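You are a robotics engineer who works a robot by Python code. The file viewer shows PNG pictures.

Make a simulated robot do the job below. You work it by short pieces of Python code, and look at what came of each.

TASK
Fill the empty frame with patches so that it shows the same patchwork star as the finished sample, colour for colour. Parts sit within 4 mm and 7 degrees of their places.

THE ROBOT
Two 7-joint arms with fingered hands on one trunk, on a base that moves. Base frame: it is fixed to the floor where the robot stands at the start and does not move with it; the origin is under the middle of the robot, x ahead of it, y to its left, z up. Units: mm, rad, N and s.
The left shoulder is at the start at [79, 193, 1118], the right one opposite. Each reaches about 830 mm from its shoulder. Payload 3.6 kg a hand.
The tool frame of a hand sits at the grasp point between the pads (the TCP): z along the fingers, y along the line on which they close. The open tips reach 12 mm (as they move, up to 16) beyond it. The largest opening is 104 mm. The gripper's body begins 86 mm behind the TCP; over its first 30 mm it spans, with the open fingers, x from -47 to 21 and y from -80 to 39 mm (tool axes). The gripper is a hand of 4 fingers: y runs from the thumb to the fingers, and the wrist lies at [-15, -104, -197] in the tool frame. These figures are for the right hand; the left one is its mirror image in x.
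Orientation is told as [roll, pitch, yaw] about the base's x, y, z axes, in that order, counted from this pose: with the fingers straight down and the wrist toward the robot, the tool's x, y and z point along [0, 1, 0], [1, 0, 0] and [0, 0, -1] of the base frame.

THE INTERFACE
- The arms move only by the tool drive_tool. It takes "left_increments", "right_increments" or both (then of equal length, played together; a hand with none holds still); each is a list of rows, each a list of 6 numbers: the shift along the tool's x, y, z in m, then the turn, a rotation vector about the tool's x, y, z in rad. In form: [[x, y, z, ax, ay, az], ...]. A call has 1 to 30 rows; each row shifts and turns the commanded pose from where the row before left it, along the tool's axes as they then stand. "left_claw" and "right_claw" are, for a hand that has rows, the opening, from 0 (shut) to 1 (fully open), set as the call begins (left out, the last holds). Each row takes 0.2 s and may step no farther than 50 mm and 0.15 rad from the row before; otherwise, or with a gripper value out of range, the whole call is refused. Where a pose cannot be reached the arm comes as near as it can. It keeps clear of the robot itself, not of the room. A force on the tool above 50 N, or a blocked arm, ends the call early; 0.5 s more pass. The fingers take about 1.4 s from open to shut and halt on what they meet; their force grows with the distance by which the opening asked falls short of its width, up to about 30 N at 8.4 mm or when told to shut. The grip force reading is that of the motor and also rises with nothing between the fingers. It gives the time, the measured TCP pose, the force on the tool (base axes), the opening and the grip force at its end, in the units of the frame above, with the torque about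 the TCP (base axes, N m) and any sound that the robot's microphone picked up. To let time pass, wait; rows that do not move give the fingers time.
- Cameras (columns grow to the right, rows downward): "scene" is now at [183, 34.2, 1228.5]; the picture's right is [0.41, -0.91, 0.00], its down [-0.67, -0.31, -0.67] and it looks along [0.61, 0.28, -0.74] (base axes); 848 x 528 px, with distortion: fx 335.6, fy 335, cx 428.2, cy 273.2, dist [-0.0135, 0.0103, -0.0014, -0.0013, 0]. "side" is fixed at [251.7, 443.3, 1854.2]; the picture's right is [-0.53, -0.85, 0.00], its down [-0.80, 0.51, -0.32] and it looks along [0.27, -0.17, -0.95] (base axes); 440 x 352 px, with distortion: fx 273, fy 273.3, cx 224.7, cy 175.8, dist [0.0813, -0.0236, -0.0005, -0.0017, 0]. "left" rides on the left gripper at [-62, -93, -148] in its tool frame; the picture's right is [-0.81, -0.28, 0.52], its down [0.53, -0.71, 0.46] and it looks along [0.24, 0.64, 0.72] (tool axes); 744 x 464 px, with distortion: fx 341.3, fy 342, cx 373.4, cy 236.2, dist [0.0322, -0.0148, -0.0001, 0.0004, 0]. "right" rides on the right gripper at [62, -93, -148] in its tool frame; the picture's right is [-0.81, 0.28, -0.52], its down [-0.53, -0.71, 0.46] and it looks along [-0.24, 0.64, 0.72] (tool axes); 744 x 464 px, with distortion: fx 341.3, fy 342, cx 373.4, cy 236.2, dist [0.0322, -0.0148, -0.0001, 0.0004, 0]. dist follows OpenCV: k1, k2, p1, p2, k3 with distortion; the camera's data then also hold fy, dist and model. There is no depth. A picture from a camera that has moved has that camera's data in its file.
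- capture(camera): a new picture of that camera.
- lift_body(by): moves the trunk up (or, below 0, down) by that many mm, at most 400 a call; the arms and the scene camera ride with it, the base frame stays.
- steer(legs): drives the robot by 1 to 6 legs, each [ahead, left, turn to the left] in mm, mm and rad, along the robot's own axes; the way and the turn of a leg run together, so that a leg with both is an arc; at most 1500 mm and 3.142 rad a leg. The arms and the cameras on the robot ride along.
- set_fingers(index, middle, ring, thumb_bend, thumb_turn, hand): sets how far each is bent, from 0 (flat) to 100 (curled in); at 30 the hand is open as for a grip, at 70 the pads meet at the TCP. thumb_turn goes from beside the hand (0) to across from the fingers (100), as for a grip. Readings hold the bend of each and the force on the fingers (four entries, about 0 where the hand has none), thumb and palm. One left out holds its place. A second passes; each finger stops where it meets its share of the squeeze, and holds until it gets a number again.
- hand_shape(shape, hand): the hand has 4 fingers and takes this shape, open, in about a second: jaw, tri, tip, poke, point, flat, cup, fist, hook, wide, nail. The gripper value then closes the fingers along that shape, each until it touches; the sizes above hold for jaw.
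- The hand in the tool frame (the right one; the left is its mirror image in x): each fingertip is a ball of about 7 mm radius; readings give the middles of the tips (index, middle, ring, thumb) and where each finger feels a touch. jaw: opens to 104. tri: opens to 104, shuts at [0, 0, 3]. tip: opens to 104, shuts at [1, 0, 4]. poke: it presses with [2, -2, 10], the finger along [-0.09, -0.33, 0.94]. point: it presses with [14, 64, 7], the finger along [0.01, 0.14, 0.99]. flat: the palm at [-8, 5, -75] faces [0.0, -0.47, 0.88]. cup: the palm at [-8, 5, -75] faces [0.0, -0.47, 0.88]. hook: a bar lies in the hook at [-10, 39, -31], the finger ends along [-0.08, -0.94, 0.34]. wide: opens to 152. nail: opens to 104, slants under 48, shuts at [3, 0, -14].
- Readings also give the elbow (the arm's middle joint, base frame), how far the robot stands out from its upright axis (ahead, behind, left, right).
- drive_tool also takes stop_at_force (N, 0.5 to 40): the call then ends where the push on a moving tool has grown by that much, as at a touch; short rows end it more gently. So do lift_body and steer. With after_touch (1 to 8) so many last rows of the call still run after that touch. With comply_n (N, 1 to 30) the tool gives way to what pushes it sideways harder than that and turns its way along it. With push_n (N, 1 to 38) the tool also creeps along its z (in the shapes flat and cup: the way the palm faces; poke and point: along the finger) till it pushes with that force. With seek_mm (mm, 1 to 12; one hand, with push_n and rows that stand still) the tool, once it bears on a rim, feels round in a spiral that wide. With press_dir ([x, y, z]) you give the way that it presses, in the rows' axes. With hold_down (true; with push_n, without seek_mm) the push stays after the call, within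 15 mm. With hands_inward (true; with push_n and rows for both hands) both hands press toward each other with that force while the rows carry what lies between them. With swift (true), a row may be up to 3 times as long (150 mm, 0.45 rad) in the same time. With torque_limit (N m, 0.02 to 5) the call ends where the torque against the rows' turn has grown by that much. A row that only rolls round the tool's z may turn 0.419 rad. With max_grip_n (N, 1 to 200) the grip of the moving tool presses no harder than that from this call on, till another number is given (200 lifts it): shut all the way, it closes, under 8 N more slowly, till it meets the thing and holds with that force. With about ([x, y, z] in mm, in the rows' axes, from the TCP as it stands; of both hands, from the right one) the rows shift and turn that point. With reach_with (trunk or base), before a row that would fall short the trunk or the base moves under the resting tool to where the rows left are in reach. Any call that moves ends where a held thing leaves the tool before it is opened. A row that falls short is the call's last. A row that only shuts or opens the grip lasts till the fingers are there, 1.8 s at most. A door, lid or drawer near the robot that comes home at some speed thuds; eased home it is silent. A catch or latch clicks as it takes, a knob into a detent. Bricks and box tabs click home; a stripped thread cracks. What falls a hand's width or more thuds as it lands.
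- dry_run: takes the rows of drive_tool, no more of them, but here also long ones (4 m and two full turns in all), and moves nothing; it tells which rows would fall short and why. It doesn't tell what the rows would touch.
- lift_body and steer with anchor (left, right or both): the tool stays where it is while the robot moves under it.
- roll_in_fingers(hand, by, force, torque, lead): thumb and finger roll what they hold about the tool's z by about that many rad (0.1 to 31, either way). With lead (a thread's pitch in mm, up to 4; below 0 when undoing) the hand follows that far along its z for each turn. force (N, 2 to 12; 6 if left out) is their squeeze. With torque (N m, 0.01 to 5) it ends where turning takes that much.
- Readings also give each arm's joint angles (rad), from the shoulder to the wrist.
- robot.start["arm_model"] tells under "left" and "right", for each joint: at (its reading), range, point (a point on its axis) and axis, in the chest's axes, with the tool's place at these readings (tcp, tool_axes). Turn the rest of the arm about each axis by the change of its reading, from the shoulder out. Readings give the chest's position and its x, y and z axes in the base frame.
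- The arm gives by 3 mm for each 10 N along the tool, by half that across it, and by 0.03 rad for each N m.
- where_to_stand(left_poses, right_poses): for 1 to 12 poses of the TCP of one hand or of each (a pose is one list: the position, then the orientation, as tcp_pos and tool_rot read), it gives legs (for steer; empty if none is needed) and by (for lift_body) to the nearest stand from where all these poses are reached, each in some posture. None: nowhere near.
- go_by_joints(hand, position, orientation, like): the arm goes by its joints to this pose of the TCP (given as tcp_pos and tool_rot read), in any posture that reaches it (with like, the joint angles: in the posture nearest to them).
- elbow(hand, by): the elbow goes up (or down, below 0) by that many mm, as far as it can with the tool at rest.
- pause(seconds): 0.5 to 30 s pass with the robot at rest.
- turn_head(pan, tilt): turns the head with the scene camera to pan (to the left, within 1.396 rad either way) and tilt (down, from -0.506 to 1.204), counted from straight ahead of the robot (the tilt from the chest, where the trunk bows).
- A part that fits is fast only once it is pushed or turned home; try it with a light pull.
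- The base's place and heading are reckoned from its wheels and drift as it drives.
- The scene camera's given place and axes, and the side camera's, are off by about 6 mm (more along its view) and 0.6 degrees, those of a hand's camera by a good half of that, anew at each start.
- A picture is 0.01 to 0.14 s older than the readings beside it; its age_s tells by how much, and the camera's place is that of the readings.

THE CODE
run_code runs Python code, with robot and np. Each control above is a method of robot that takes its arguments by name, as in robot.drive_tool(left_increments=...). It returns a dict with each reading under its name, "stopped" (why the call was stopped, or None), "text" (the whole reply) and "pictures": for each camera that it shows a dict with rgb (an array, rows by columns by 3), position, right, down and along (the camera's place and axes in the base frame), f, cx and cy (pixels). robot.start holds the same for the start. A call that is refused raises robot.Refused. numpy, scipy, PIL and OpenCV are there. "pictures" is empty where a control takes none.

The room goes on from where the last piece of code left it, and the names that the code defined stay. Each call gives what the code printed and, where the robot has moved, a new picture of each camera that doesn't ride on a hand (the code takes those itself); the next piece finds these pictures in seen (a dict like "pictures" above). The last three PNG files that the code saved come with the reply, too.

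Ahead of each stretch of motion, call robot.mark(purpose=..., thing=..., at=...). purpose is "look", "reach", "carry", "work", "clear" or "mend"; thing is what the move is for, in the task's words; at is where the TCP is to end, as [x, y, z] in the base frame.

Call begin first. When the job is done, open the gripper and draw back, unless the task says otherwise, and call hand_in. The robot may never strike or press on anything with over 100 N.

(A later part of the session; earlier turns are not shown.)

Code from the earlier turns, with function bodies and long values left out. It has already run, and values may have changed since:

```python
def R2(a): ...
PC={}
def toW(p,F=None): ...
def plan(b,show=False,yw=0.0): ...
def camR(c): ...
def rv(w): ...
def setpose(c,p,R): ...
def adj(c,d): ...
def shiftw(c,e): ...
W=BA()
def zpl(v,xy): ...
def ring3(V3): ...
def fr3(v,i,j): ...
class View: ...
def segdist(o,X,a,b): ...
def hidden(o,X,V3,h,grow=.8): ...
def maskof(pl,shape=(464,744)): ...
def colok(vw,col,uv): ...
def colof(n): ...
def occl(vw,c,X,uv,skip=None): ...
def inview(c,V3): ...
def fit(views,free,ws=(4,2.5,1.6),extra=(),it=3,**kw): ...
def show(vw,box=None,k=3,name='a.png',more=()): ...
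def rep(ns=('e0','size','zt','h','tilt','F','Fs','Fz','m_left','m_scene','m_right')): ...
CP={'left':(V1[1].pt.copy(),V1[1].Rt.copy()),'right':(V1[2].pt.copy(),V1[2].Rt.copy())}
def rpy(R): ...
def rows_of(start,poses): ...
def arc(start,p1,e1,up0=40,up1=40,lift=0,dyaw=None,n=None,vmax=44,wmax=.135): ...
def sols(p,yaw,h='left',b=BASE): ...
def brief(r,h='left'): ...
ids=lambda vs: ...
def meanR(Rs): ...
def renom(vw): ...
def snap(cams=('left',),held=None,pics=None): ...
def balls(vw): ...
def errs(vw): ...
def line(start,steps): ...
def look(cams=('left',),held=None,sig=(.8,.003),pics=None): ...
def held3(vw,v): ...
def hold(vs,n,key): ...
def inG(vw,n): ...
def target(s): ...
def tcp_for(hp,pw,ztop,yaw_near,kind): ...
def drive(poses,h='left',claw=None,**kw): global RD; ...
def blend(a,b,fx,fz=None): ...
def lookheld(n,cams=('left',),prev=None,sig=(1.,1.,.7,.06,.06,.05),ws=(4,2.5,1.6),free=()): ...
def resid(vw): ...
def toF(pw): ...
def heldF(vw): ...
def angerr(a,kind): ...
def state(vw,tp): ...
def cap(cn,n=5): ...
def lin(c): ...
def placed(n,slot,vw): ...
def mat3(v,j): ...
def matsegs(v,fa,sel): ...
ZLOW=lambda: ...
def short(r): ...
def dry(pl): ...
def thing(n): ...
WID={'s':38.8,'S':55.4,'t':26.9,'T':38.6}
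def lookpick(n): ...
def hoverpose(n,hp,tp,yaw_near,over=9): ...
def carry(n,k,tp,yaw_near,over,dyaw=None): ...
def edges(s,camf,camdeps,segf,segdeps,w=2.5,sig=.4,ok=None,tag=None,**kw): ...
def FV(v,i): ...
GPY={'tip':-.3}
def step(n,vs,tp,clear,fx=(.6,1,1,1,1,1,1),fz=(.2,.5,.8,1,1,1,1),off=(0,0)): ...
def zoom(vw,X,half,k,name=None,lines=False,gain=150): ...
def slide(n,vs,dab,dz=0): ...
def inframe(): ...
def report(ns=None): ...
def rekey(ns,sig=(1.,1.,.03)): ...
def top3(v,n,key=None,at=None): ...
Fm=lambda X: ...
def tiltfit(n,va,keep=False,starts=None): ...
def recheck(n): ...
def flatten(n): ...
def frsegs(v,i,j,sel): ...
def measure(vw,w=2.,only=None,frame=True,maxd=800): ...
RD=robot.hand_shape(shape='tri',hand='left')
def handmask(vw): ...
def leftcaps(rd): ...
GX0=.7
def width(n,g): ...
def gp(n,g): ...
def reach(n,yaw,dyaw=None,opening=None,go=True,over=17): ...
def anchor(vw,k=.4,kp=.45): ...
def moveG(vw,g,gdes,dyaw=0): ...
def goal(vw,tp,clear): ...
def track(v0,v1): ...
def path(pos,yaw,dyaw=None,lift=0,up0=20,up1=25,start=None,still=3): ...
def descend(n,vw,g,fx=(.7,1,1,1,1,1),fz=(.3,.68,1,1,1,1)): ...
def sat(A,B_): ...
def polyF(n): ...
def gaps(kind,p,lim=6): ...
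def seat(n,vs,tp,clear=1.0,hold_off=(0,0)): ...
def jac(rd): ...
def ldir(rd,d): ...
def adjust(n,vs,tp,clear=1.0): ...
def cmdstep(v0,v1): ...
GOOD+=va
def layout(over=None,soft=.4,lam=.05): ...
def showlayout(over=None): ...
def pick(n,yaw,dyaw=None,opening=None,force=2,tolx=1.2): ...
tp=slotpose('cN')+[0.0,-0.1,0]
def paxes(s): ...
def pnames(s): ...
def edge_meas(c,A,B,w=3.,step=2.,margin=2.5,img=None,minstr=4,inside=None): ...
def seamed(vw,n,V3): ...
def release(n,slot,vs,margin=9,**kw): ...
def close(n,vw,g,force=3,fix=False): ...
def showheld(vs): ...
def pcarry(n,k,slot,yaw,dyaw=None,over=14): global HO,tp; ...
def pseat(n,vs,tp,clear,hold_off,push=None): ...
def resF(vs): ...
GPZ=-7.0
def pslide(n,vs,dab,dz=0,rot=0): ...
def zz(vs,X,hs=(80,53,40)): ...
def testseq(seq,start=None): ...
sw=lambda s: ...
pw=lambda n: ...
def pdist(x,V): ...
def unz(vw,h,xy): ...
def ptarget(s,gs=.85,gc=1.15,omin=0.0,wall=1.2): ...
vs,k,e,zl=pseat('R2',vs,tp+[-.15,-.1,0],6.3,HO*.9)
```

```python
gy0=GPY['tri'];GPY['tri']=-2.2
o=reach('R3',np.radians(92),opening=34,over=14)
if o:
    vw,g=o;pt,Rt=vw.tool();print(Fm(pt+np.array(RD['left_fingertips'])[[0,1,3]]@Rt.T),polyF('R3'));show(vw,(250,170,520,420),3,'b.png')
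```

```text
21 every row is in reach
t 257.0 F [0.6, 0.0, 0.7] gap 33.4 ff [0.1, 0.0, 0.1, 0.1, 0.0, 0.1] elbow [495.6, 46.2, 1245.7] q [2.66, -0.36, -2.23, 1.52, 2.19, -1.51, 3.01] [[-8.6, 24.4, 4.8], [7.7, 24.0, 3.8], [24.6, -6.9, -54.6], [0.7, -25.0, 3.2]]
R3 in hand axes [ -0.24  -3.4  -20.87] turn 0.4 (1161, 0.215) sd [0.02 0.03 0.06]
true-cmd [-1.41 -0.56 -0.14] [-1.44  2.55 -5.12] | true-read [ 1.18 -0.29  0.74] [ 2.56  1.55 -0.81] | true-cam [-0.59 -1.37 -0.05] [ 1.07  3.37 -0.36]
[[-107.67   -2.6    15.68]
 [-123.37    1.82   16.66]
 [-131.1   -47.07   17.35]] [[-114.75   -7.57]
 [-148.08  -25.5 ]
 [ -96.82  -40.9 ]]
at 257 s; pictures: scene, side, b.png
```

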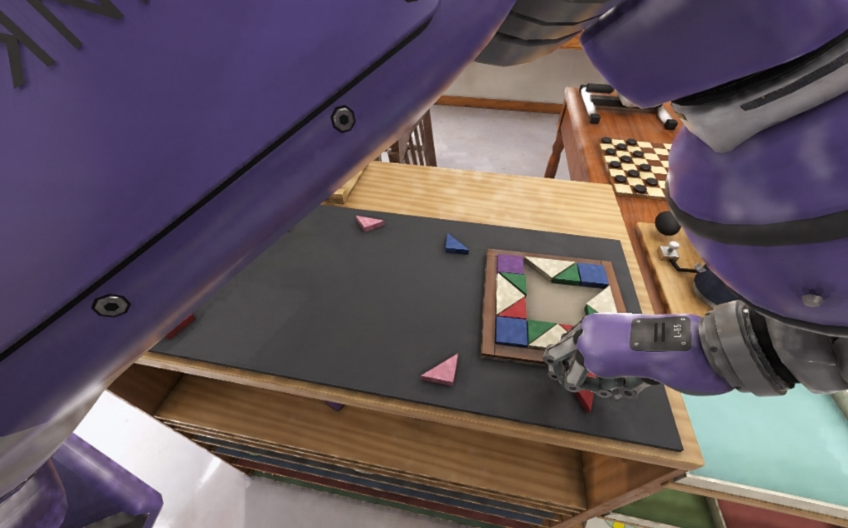

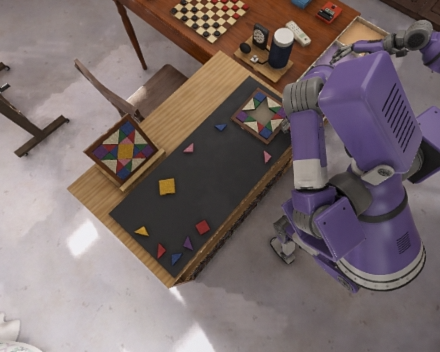

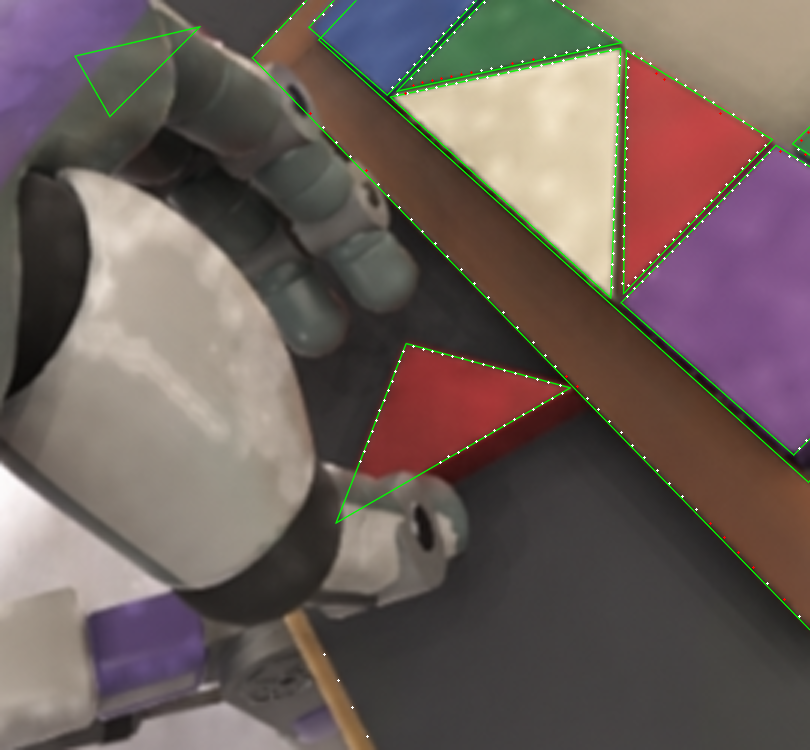

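```python
vw,g=descend('R3',vw,g);GOOD.append(vw)
pt,Rt=vw.tool();print(Fm(pt+np.array(RD['left_fingertips'])[[0,1,3]]@Rt.T))
if g[2]<-7.8 or g[2]>-5.6 or abs(g[1]+2.2)>1.6: vw,g=descend('R3',vw,g,(1,1,1,1),(1,1,1,1))
GPY['tri']=gy0
if -7.9<g[2]<-5.0:
    vs,k=close('R3',vw,g,2);show(vs[0],(290,200,480,400),4,'b.png')
```

```text
t 258.3 F [-0.1, 0.0, 1.4] gap 33.4 ff [0.0, 0.0, 0.0, 0.0, 0.0, 0.0] elbow [494.7, 43.1, 1241.1] q [2.65, -0.38, -2.26, 1.52, 2.2, -1.47, 3.01]
R3 in hand axes [-1.52 -3.51 -7.95] turn 0.3 (1152, 0.225) sd [0.02 0.03 0.05]
  asked [  0.43   0.42 -13.94] off command [-1.3   0.62  0.94] [-1.05  1.29 -3.3 ]
  miss [-0.54 -1.31 -0.95]
[[-107.32   -1.3     2.77]
 [-123.01    3.12    3.74]
 [-130.76  -45.77    4.42]]
t 259.2 F [0.0, 0.7, 0.6] gap 33.4 ff [0.0, 0.0, 0.0, 0.0, 0.0, 0.1] elbow [493.0, 38.5, 1236.2] q [2.64, -0.38, -2.26, 1.52, 2.19, -1.47, 3.01]
R3 in hand axes [-1.03 -2.19 -6.92] turn 0.3 (1149, 0.218) sd [0.02 0.03 0.05]
  asked [ 0.63 -0.18 -0.42] off command [-0.02  0.06 -0.09] [-0.5   1.01 -1.73]
  miss [-0.04  0.01  0.08]
t 260.5 F [-0.8, 0.0, 0.9] gap 18.2 ff [1.2, 1.1, 0.0, 0.0, 1.6, 0.0] elbow [497.1, 40.0, 1242.7] q [2.64, -0.38, -2.26, 1.52, 2.19, -1.47, 3.01] [[-7.4, 16.7, 3.8], [7.6, 15.0, 3.9], [24.5, -6.8, -58.4], [-0.1, -17.7, 2.5]] [[-4.2, 13.3, 3.8], [4.4, 10.9, 4.3], None, [-0.2, -11.1, 3.5]]
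held H64 [-1.56 -1.24 -6.88  0.17 -0.01  2.65] +- [0.19 0.13 0.24 0.42 0.44 0.47] (1127, 0.223)
at 261 s; pictures: scene, side, b.png
```

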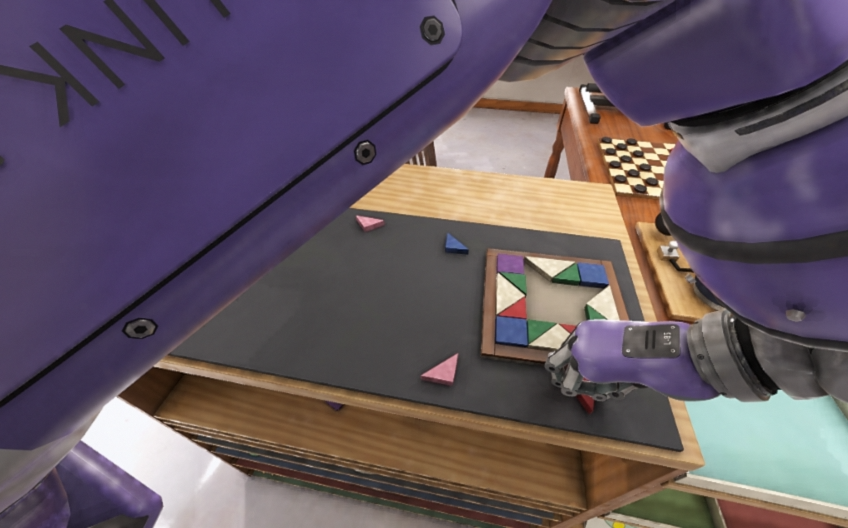

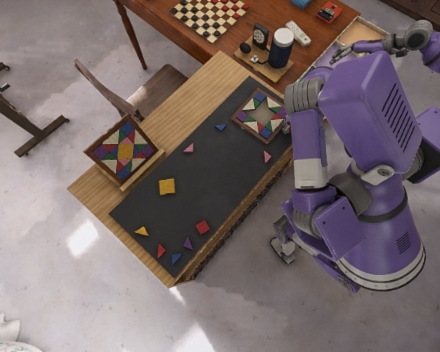

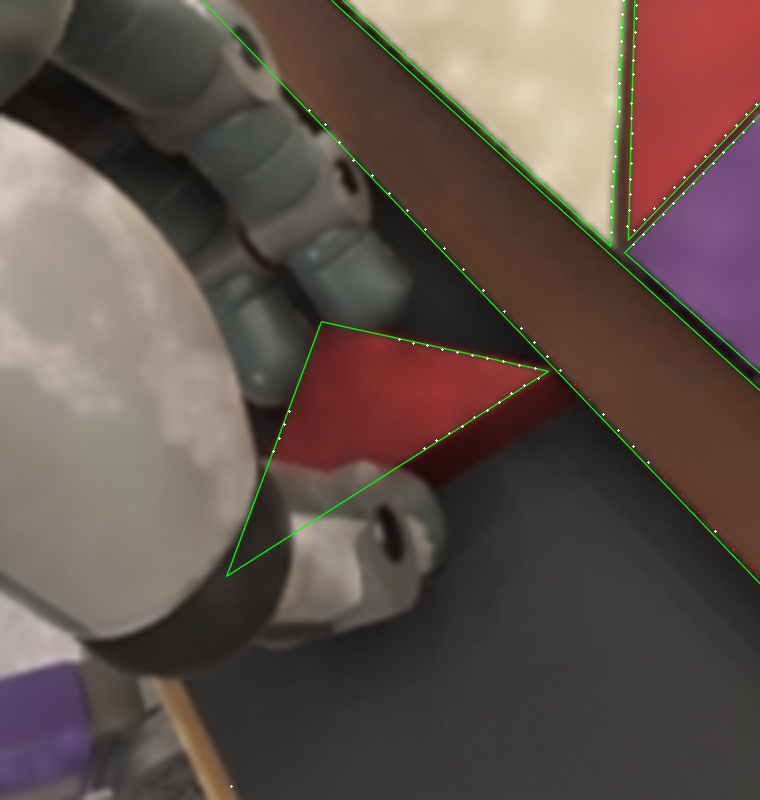

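```python
n='R3';tp=ptarget('rR');u,w=paxes('rR');HO=-4.0*u+1.6*w
pos,yaw=hoverpose(n,W.v[k],tp+np.r_[HO,0],np.radians(64),15)
p1=line(CP['left'],[np.r_[R2(W.v['F'][2])@np.array([-2.,0]),3]])
pl=p1+path(pos,yaw,None,lift=12,up0=45,up1=20,start=p1[0]);t=dry(pl);print(len(pl),t)
if t.startswith('every'):
    robot.mark(purpose='carry',thing=thing(n),at=[float(x) for x in pos-[0,0,8]])
    r=drive(pl);print(short(r),r.get('left_touch'))
    vs,k=lookheld(n,('left','right','scene'));state(vs[0],tp);anchor(vs[0]);show(vs[0],(290,200,480,400),4,'b.png');showheld(vs);print(gaps('t',tp+np.r_[HO*.9,0]))
```

```text
rR out 0.3 side 0.0 {'cR': 1.35, 'gR': 2.55, 'gF': 1.66, 'sFR': 1.06, 'wall': 1.18}
13 every row is in reach
t 263.2 F [-0.2, -0.6, 0.2] gap 18.0 ff [1.1, 1.0, 0.0, 0.0, 1.5, 0.1] elbow [544.3, 123.9, 1154.7] q [2.28, -0.1, -1.9, 1.25, 1.36, -1.74, 2.32] [[-3.7, 13.0, 4.2], [4.5, 10.6, 3.7], None, [-0.5, -11.1, 3.4]]
held H65 [-1.58 -1.47 -6.83  2.    1.58  2.76] +- [0.14 0.13 0.18 0.5  0.85 0.46] (1452, 0.139)
off target 0.80 3.37 mm 0.34 deg; top 23.74, tips 15.13 over the rim; tilt [ 2.8  -0.42]
{'cR': 2.89, 'gR': 4.08, 'gF': 2.72, 'sFR': 2.5, 'wall': 4.78}
at 263 s; pictures: scene, side, b.png, a.png
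```

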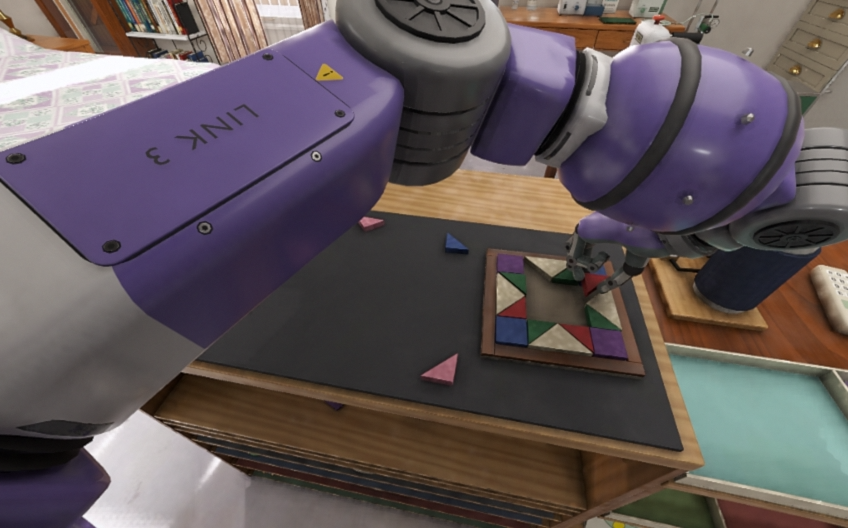

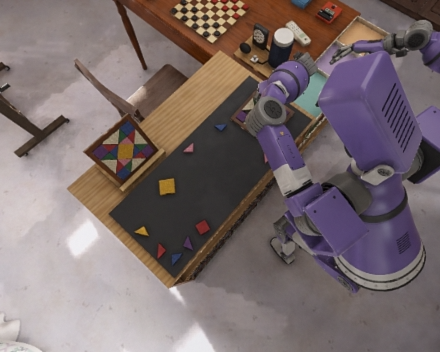

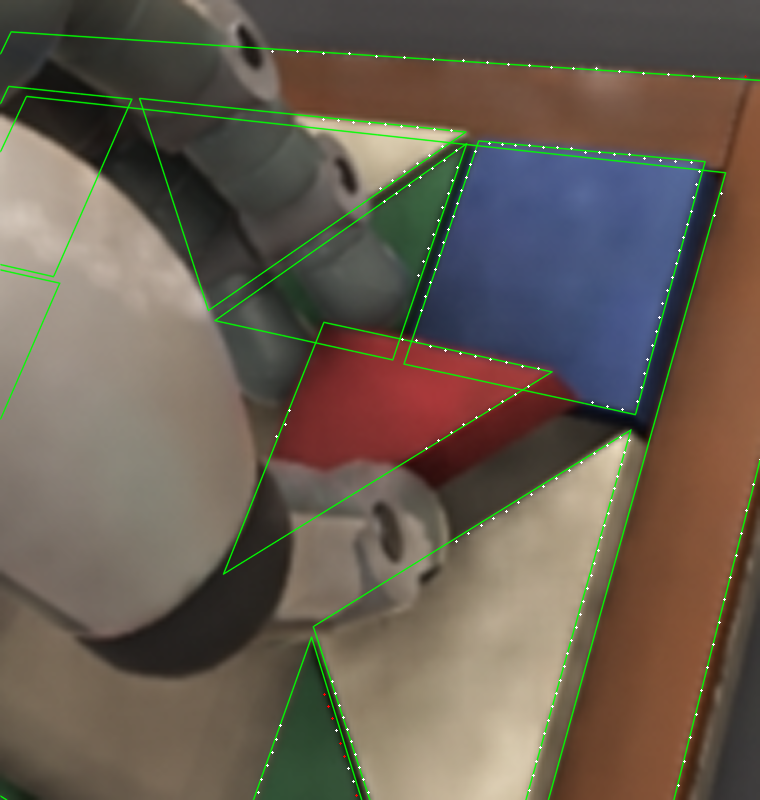

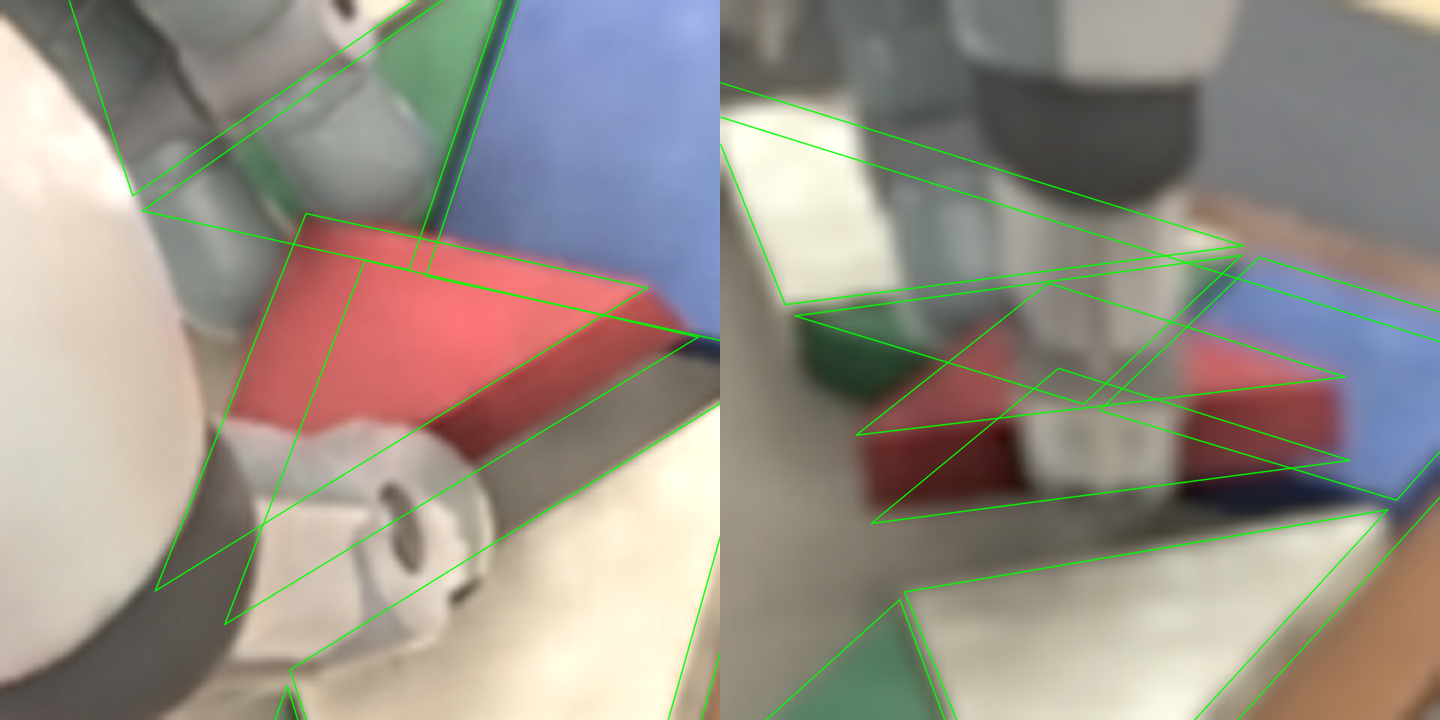

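```python
vs,k,e,zl=pseat('R3',vs,tp,6.3,HO*.9)
```

```text
off target 0.80 3.37 mm 0.34 deg; top 23.74, tips 15.13 over the rim; tilt [ 2.8  -0.42]
t 264.7 F [0.8, 0.0, 0.8] gap 18.1 ff [1.5, 1.2, 0.1, 0.0, 1.5, 0.0] elbow [545.0, 120.0, 1132.1] q [2.2, -0.1, -1.81, 1.22, 1.25, -1.8, 2.3] [[-7.6, 14.1, 7.0], [3.4, 11.1, 3.7], None, [0.1, -11.3, 3.2]]
held H66 [-1.55 -1.48 -6.91  2.05  1.96  2.41] +- [0.14 0.12 0.19 0.54 0.89 0.45] (1303, 0.139)
  asked [ 1.59 -3.29 -8.76] off command [ 0.65 -1.47 -0.39] [2.01 0.71 2.28]
NOW off target 0.19 -1.59 mm 0.02 deg; top 14.44, tips 5.91 over the rim; tilt [ 3.06 -0.25]
C3 cR off -0.31 -0.97 mm 0.1 deg | G4 gF off -0.43 0.29 mm 0.3 deg | Bs2 sFR off -0.08 -0.60 mm 1.0 deg | 
gaps {'cR': 0.83, 'gR': 2.61, 'gF': 3.54, 'sFR': 0.77, 'wall': -0.4}
at 265 s; pictures: scene, side, a.png
```

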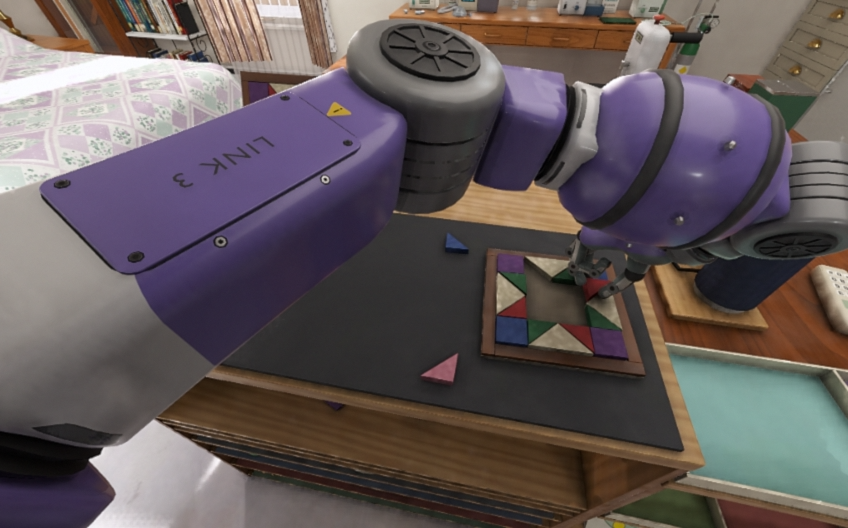

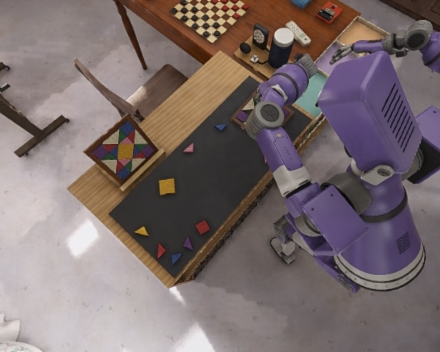

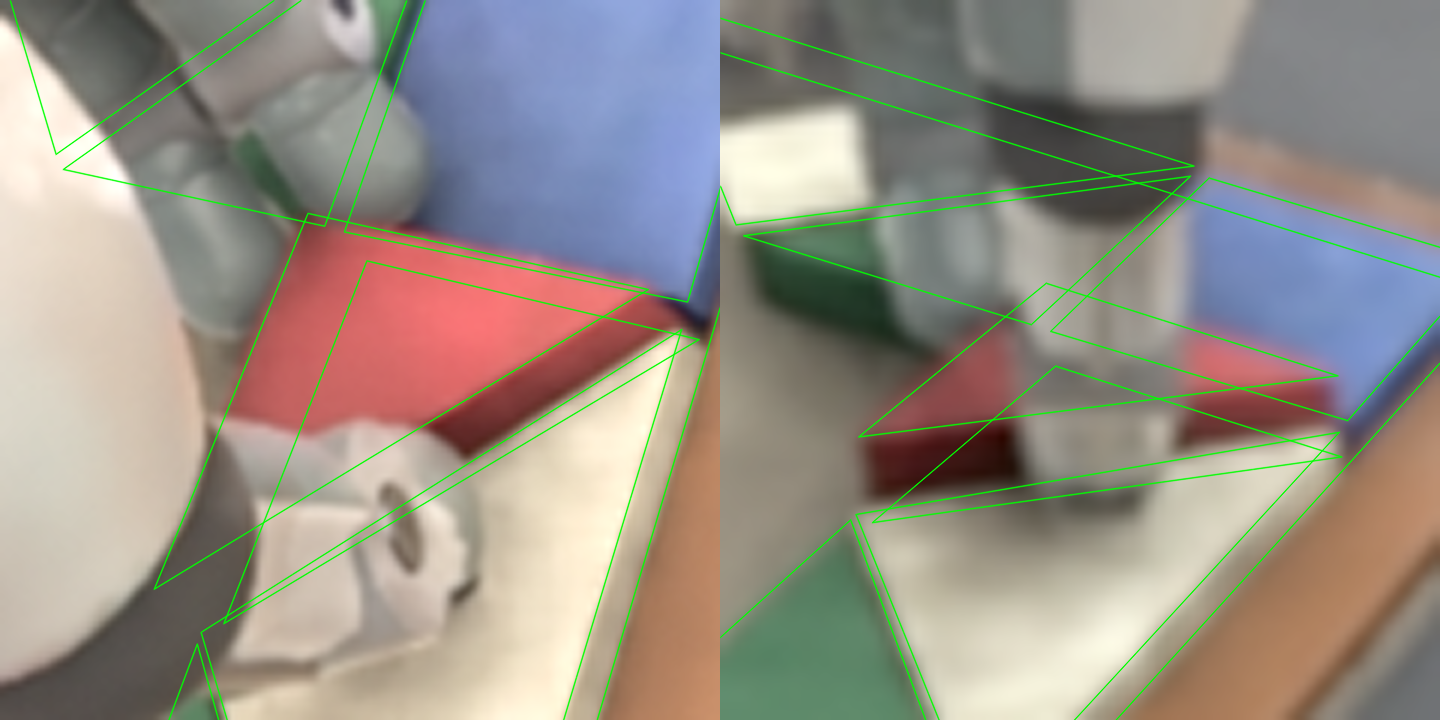

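```python
vs,k,e,zl,gs=pslide('R3',vs,(0,1.7),0.7)
if gs['wall']>0.5 and min(gs['cR'],gs['sFR'])>.2 and e[1]<1.0 and zl<7.6: va=release('R3','rR',vs)
```

```text
t 265.6 F [0.5, 0.3, -0.3] gap 18.1 ff [1.0, 1.1, 0.1, 0.1, 1.5, 0.0] elbow [546.9, 123.4, 1127.8] q [2.17, -0.09, -1.78, 1.23, 1.22, -1.83, 2.3] [[-4.0, 13.5, 3.8], [4.3, 10.7, 4.0], None, [-0.1, -11.2, 2.3]]
held H67 [-1.54 -1.45 -6.93  2.13  1.85  2.49] +- [0.14 0.12 0.19 0.54 0.9  0.45] (1296, 0.136)
  asked [-0.54  1.61  0.7 ] off command [-0.78 -0.72 -0.18] [0.78 0.45 1.3 ]
NOW off target -0.87 0.59 mm 0.08 deg; top 15.15, tips 6.64 over the rim; tilt [ 3.01 -0.36]
C3 cR off -0.31 -0.93 mm 0.1 deg | G4 gF off -0.44 0.27 mm 0.4 deg | Bs2 sFR off -0.14 -0.52 mm 0.9 deg | 
gaps {'cR': 1.61, 'gR': 2.31, 'gF': 1.98, 'sFR': 1.8, 'wall': 1.79}
t 267.8 F [0.5, 0.3, 0.1] gap 28.5 ff [0.1, 0.1, 0.0, 0.0, 0.0, 0.1] elbow [544.8, 130.4, 1126.1] q [2.18, -0.07, -1.7, 1.25, 1.18, -1.9, 2.26]
(1464, 0.129)
drop moved it [-0.94  0.53] hand axes [-0.33  1.02] -0.1 deg sd [0.09 0.1  0.28]
C3 cR off -0.46 -0.78 mm 0.2 deg | G2 gR off -0.79 -0.88 mm 0.0 deg | G4 gF off -0.46 0.39 mm 0.2 deg | Bs2 sFR off -0.03 -0.44 mm 0.3 deg | R3 rR off -1.81 0.82 mm -0.0 deg |
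at 268 s; pictures: scene, side, a.png
```

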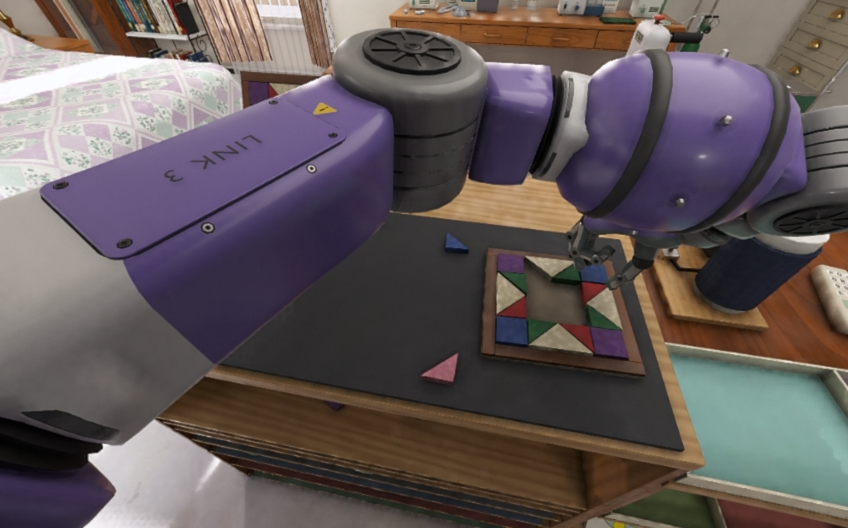

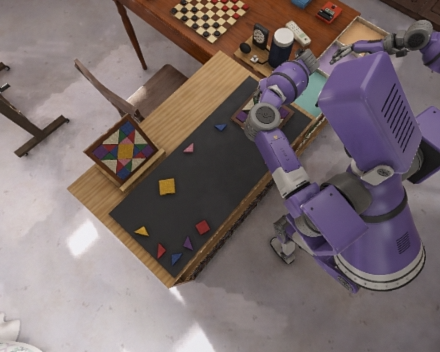

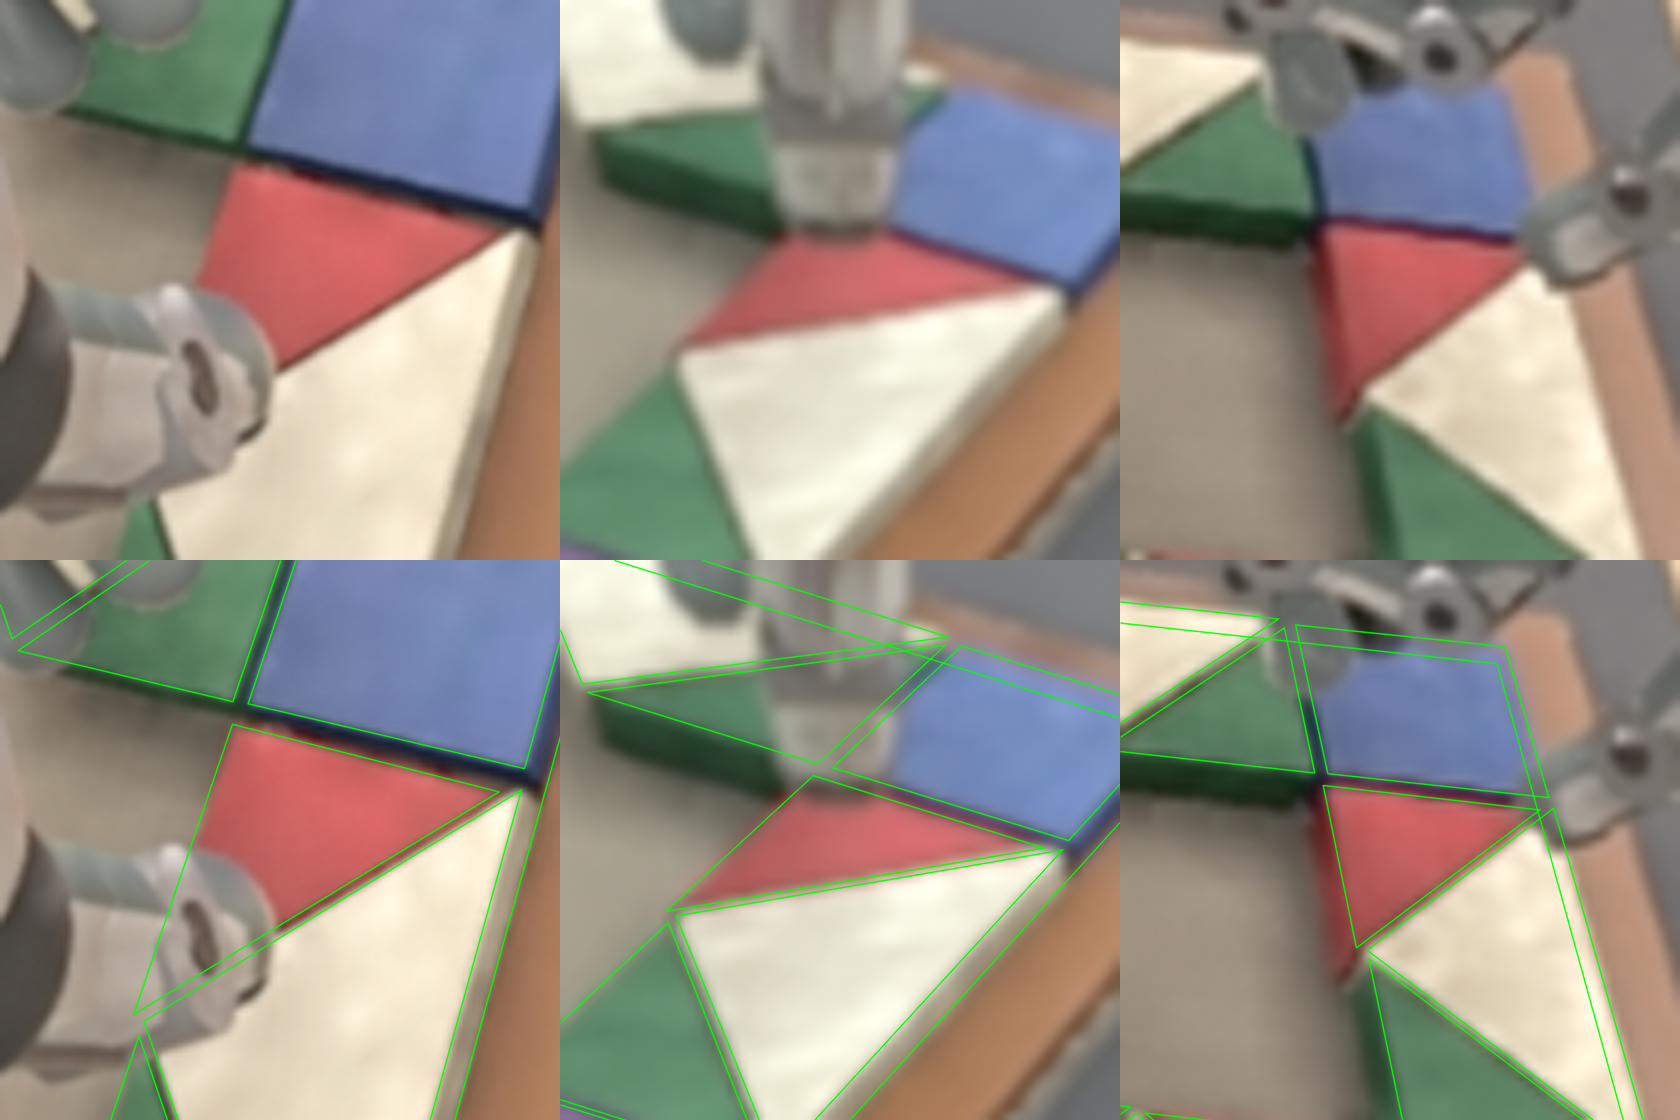

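```python
def gp(n,g):
    k=PC[n]['kind'];x=GX0;y=GPY[RD['left_shape']]
    if k in 'tT':
        H=WID[k];x+=(-width(n,g)/2+H/3) if np.cos(g[5])>0 else H/6-1.2
        if np.cos(g[5])<0: y=-0.7
    return np.array([x,y,GPZ])
print(GX0,GPY,polyF('R1').round(0).tolist(),[(m,round(sat(polyF('R1'),polyF(m)),1)) for m in ('B2','xY','xP')])
vs,k=pick('R1',np.radians(58),tolx=0.8)
```

```text
0.7 {'tip': -0.3, 'tri': 0.2} [[-63.0, 651.0], [-25.0, 647.0], [-59.0, 688.0]] [('B2', np.float64(24.6)), ('xY', np.float64(38.8)), ('xP', np.float64(52.8))]
24 every row is in reach
t 272.7 F [0.1, 0.2, -1.4] gap 36.3 ff [0.0, 0.0, 0.0, 0.0, 0.0, 0.0] elbow [83.6, 430.2, 1052.0] q [2.51, 2.16, -1.87, 1.99, 0.9, -1.24, 0.88] [[-7.7, 25.8, 4.6], [7.5, 27.2, 3.7], [25.6, -7.4, -56.9], [1.2, -27.5, 3.0]]
R1 in hand axes [  1.69   1.16 -24.71] turn 179.9 (193, 0.122) sd [0.06 0.07 0.13]
true-cmd [3.1 0.8 0.7] [-0.13 -3.1   2.03] | true-read [ 1.29 -0.58  0.25] [ 2.87 -0.1  -1.25] | true-cam [-0.68 -1.7   0.6 ] [1.52 3.07 1.96]
t 274.0 F [0.2, 0.3, 0.4] gap 36.3 ff [0.0, 0.1, 0.0, 0.0, 0.0, 0.0] elbow [79.2, 429.4, 1048.4] q [2.52, 2.17, -1.93, 1.99, 0.87, -1.2, 0.89]
R1 in hand axes [ 2.59  0.42 -8.01] turn 179.8 (191, 0.115) sd [0.05 0.06 0.11]
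  asked [ -1.04  -0.49 -17.32] off command [1.73 0.52 1.  ] [ 0.32 -1.8   1.51]
  miss [-1.39  1.12 -1.01]
t 274.9 F [-0.5, -0.5, -0.3] gap 36.3 ff [0.0, 0.1, 0.1, 0.0, 0.0, 0.1] elbow [81.4, 428.1, 1048.8] q [2.52, 2.18, -1.93, 1.99, 0.87, -1.2, 0.89]
R1 in hand axes [ 3.4  -0.23 -6.78] turn 179.9 (222, 0.142) sd [0.04 0.06 0.1 ]
  asked [-0.72 -0.3  -0.45] off command [ 0.59  0.17 -0.24] [ 0.88 -4.36 -1.75]
  miss [-0.58  0.47  0.22]
t 276.1 F [0.3, -0.1, 0.8] gap 23.6 ff [1.6, 1.0, 0.0, 0.0, 2.6, 0.0] elbow [81.4, 428.1, 1048.8] q [2.52, 2.18, -1.93, 1.99, 0.87, -1.2, 0.89] [[-9.0, 16.6, 3.9], [9.4, 18.1, 3.9], [25.4, -6.6, -58.8], [-0.4, -22.1, 2.9]] [[-8.7, 11.3, 3.8], [8.8, 11.6, 3.7], None, [0.8, -14.5, 3.6]]
held H68 [  2.9   -0.02  -6.74  -0.     0.08 177.01] +- [0.2  0.17 0.25 0.45 0.44 0.44] (210, 0.145)
at 276 s; pictures: scene, side, b.png
```

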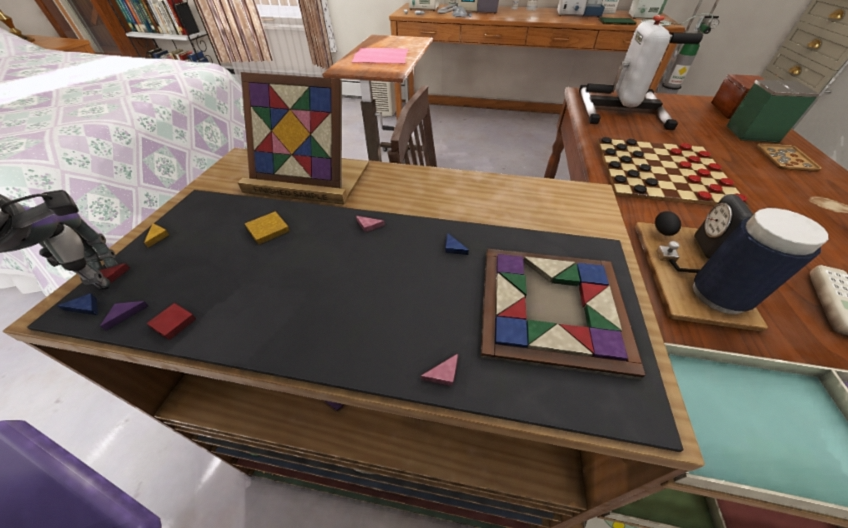

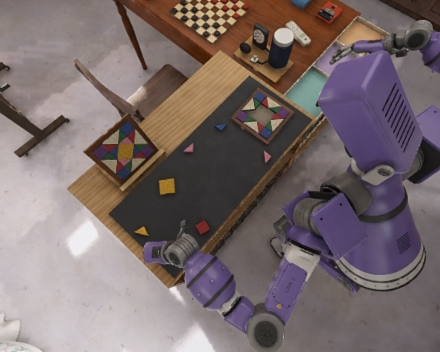

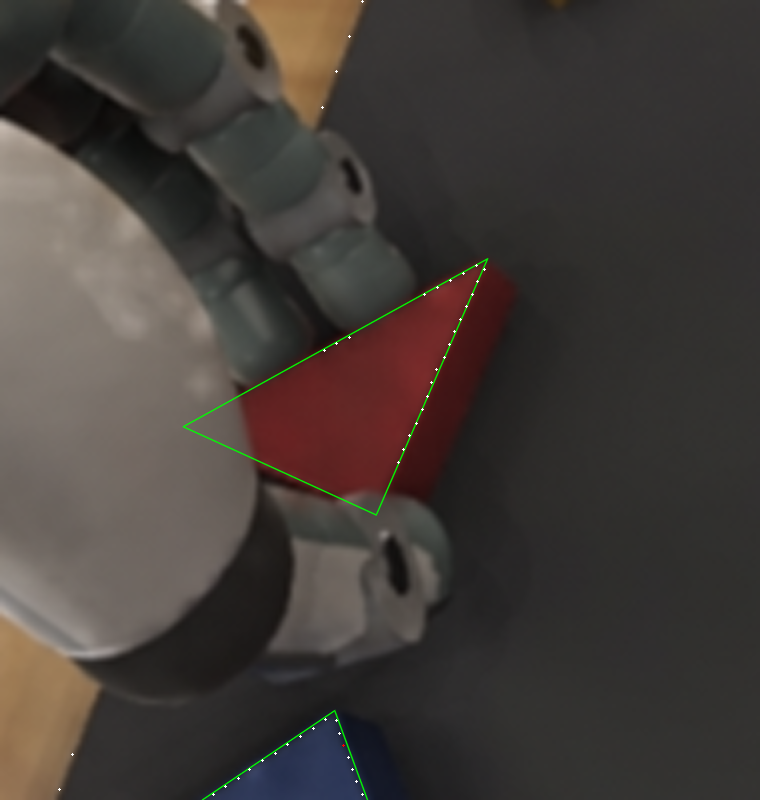

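```python
tp=ptarget('rF');HO=np.array([-4.6,-2.3]);print(gaps('t',tp+np.r_[HO*.9,0]))
vs,k=carry('R1',k,tp+np.r_[HO,0],np.radians(-26),15)
if vs: state(vs[0],tp);anchor(vs[0]);show(vs[0],(290,200,480,400),4,'b.png');showheld(vs)
```

```text
rF out 0.4 side -0.9 {'cF': 1.63, 'gL': 0.6, 'gF': 3.09, 'sFL': 1.14, 'wall': 1.08}
{'cF': 3.09, 'gL': 0.82, 'gF': 3.21, 'sFL': 3.21, 'wall': 5.22}
23 every row is in reach
t 280.8 F [0.3, 0.5, -0.6] gap 22.4 ff [1.1, 0.7, 0.0, 0.0, 1.9, 0.0] elbow [494.9, 328.1, 1163.7] q [2.33, 0.59, -1.93, 1.87, 1.09, -0.88, 1.05] [[-9.6, 11.8, 5.5], [9.2, 12.5, 4.9], None, [1.2, -15.6, 4.0]]
held H69 [  3.49   0.26  -6.71   0.64  -0.78 177.23] +- [0.19 0.23 0.22 0.67 1.31 0.67] (2169, 0.147)
off target -5.63 -2.35 mm 0.02 deg; top 24.80, tips 16.08 over the rim; tilt [-0.97  0.08]
at 281 s; pictures: scene, side, b.png, a.png
```

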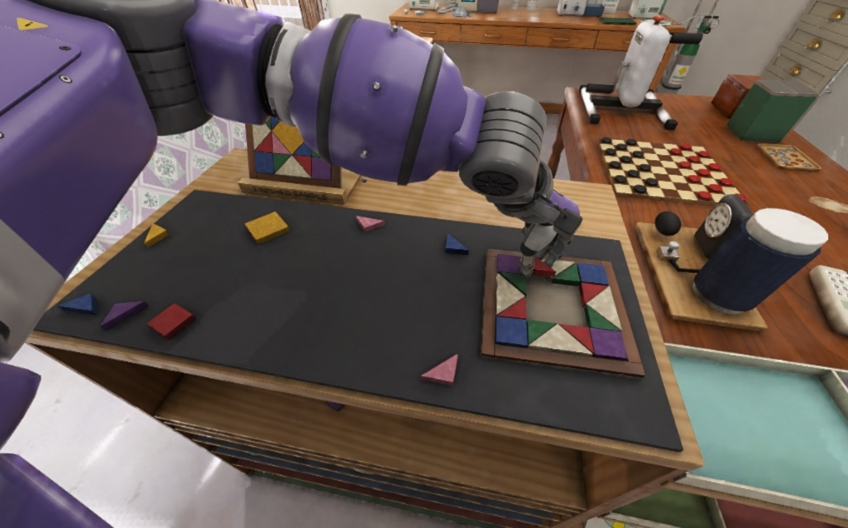

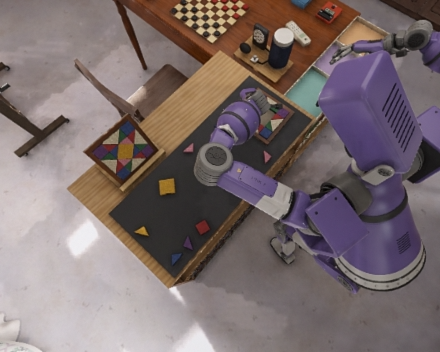

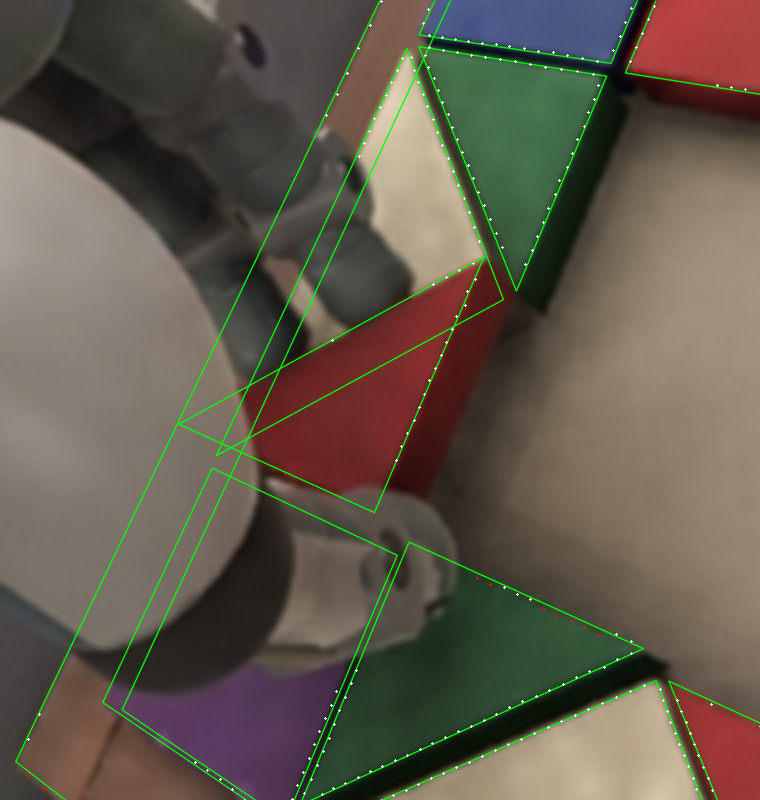

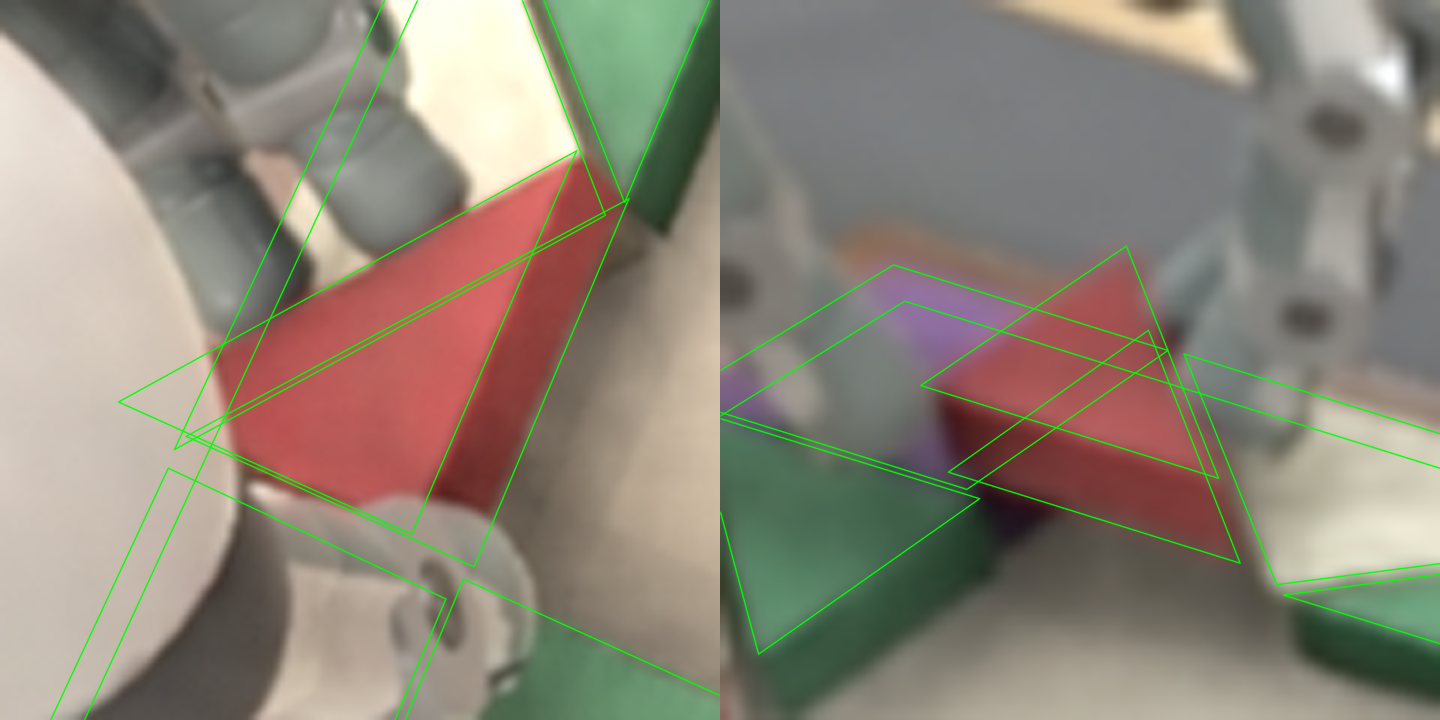

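```python
tp=tp+[-.1,-.35,0];HO=np.array([-4.5,-2.8]);print(gaps('t',tp),gaps('t',tp+np.r_[HO,0]))
vs,k,e,zl=pseat('R1',vs,tp,6.4,HO)
```

```text
{'cF': 1.45, 'gL': 0.5, 'gF': 2.77, 'sFL': 1.49, 'wall': 1.18} {'cF': 2.65, 'gL': 1.9, 'gF': 2.78, 'sFL': 4.29, 'wall': 5.68}
off target -5.53 -2.00 mm 0.02 deg; top 24.80, tips 16.08 over the rim; tilt [-0.97  0.08]
t 282.3 F [0.0, -0.1, -0.3] gap 22.4 ff [1.1, 0.8, 0.0, 0.0, 1.9, 0.1] elbow [495.4, 329.6, 1157.2] q [2.31, 0.6, -1.93, 1.86, 1.07, -0.87, 1.04] [[-9.6, 11.1, 4.9], [8.6, 13.3, 3.5], None, [1.3, -14.8, 3.7]]
held H70 [  3.51   0.3   -6.7    0.77  -1.01 177.26] +- [0.19 0.24 0.23 0.72 1.3  0.66] (2216, 0.149)
  asked [ 3.72  3.45 -9.08] off command [-3.13 -0.07  1.88] [-0.54 -0.33 -1.77]
NOW off target -2.95 0.96 mm 0.06 deg; top 17.02, tips 8.28 over the rim; tilt [-1.25  0.16]
C1 cF off 0.83 0.74 mm -0.0 deg | G3 gL off 1.41 0.04 mm 2.1 deg | Ps1 sFL off 0.97 0.45 mm 0.1 deg | 
gaps {'cF': 4.13, 'gL': 0.33, 'gF': 4.31, 'sFL': 0.28, 'wall': 4.15}
at 282 s; pictures: scene, side, a.png
```

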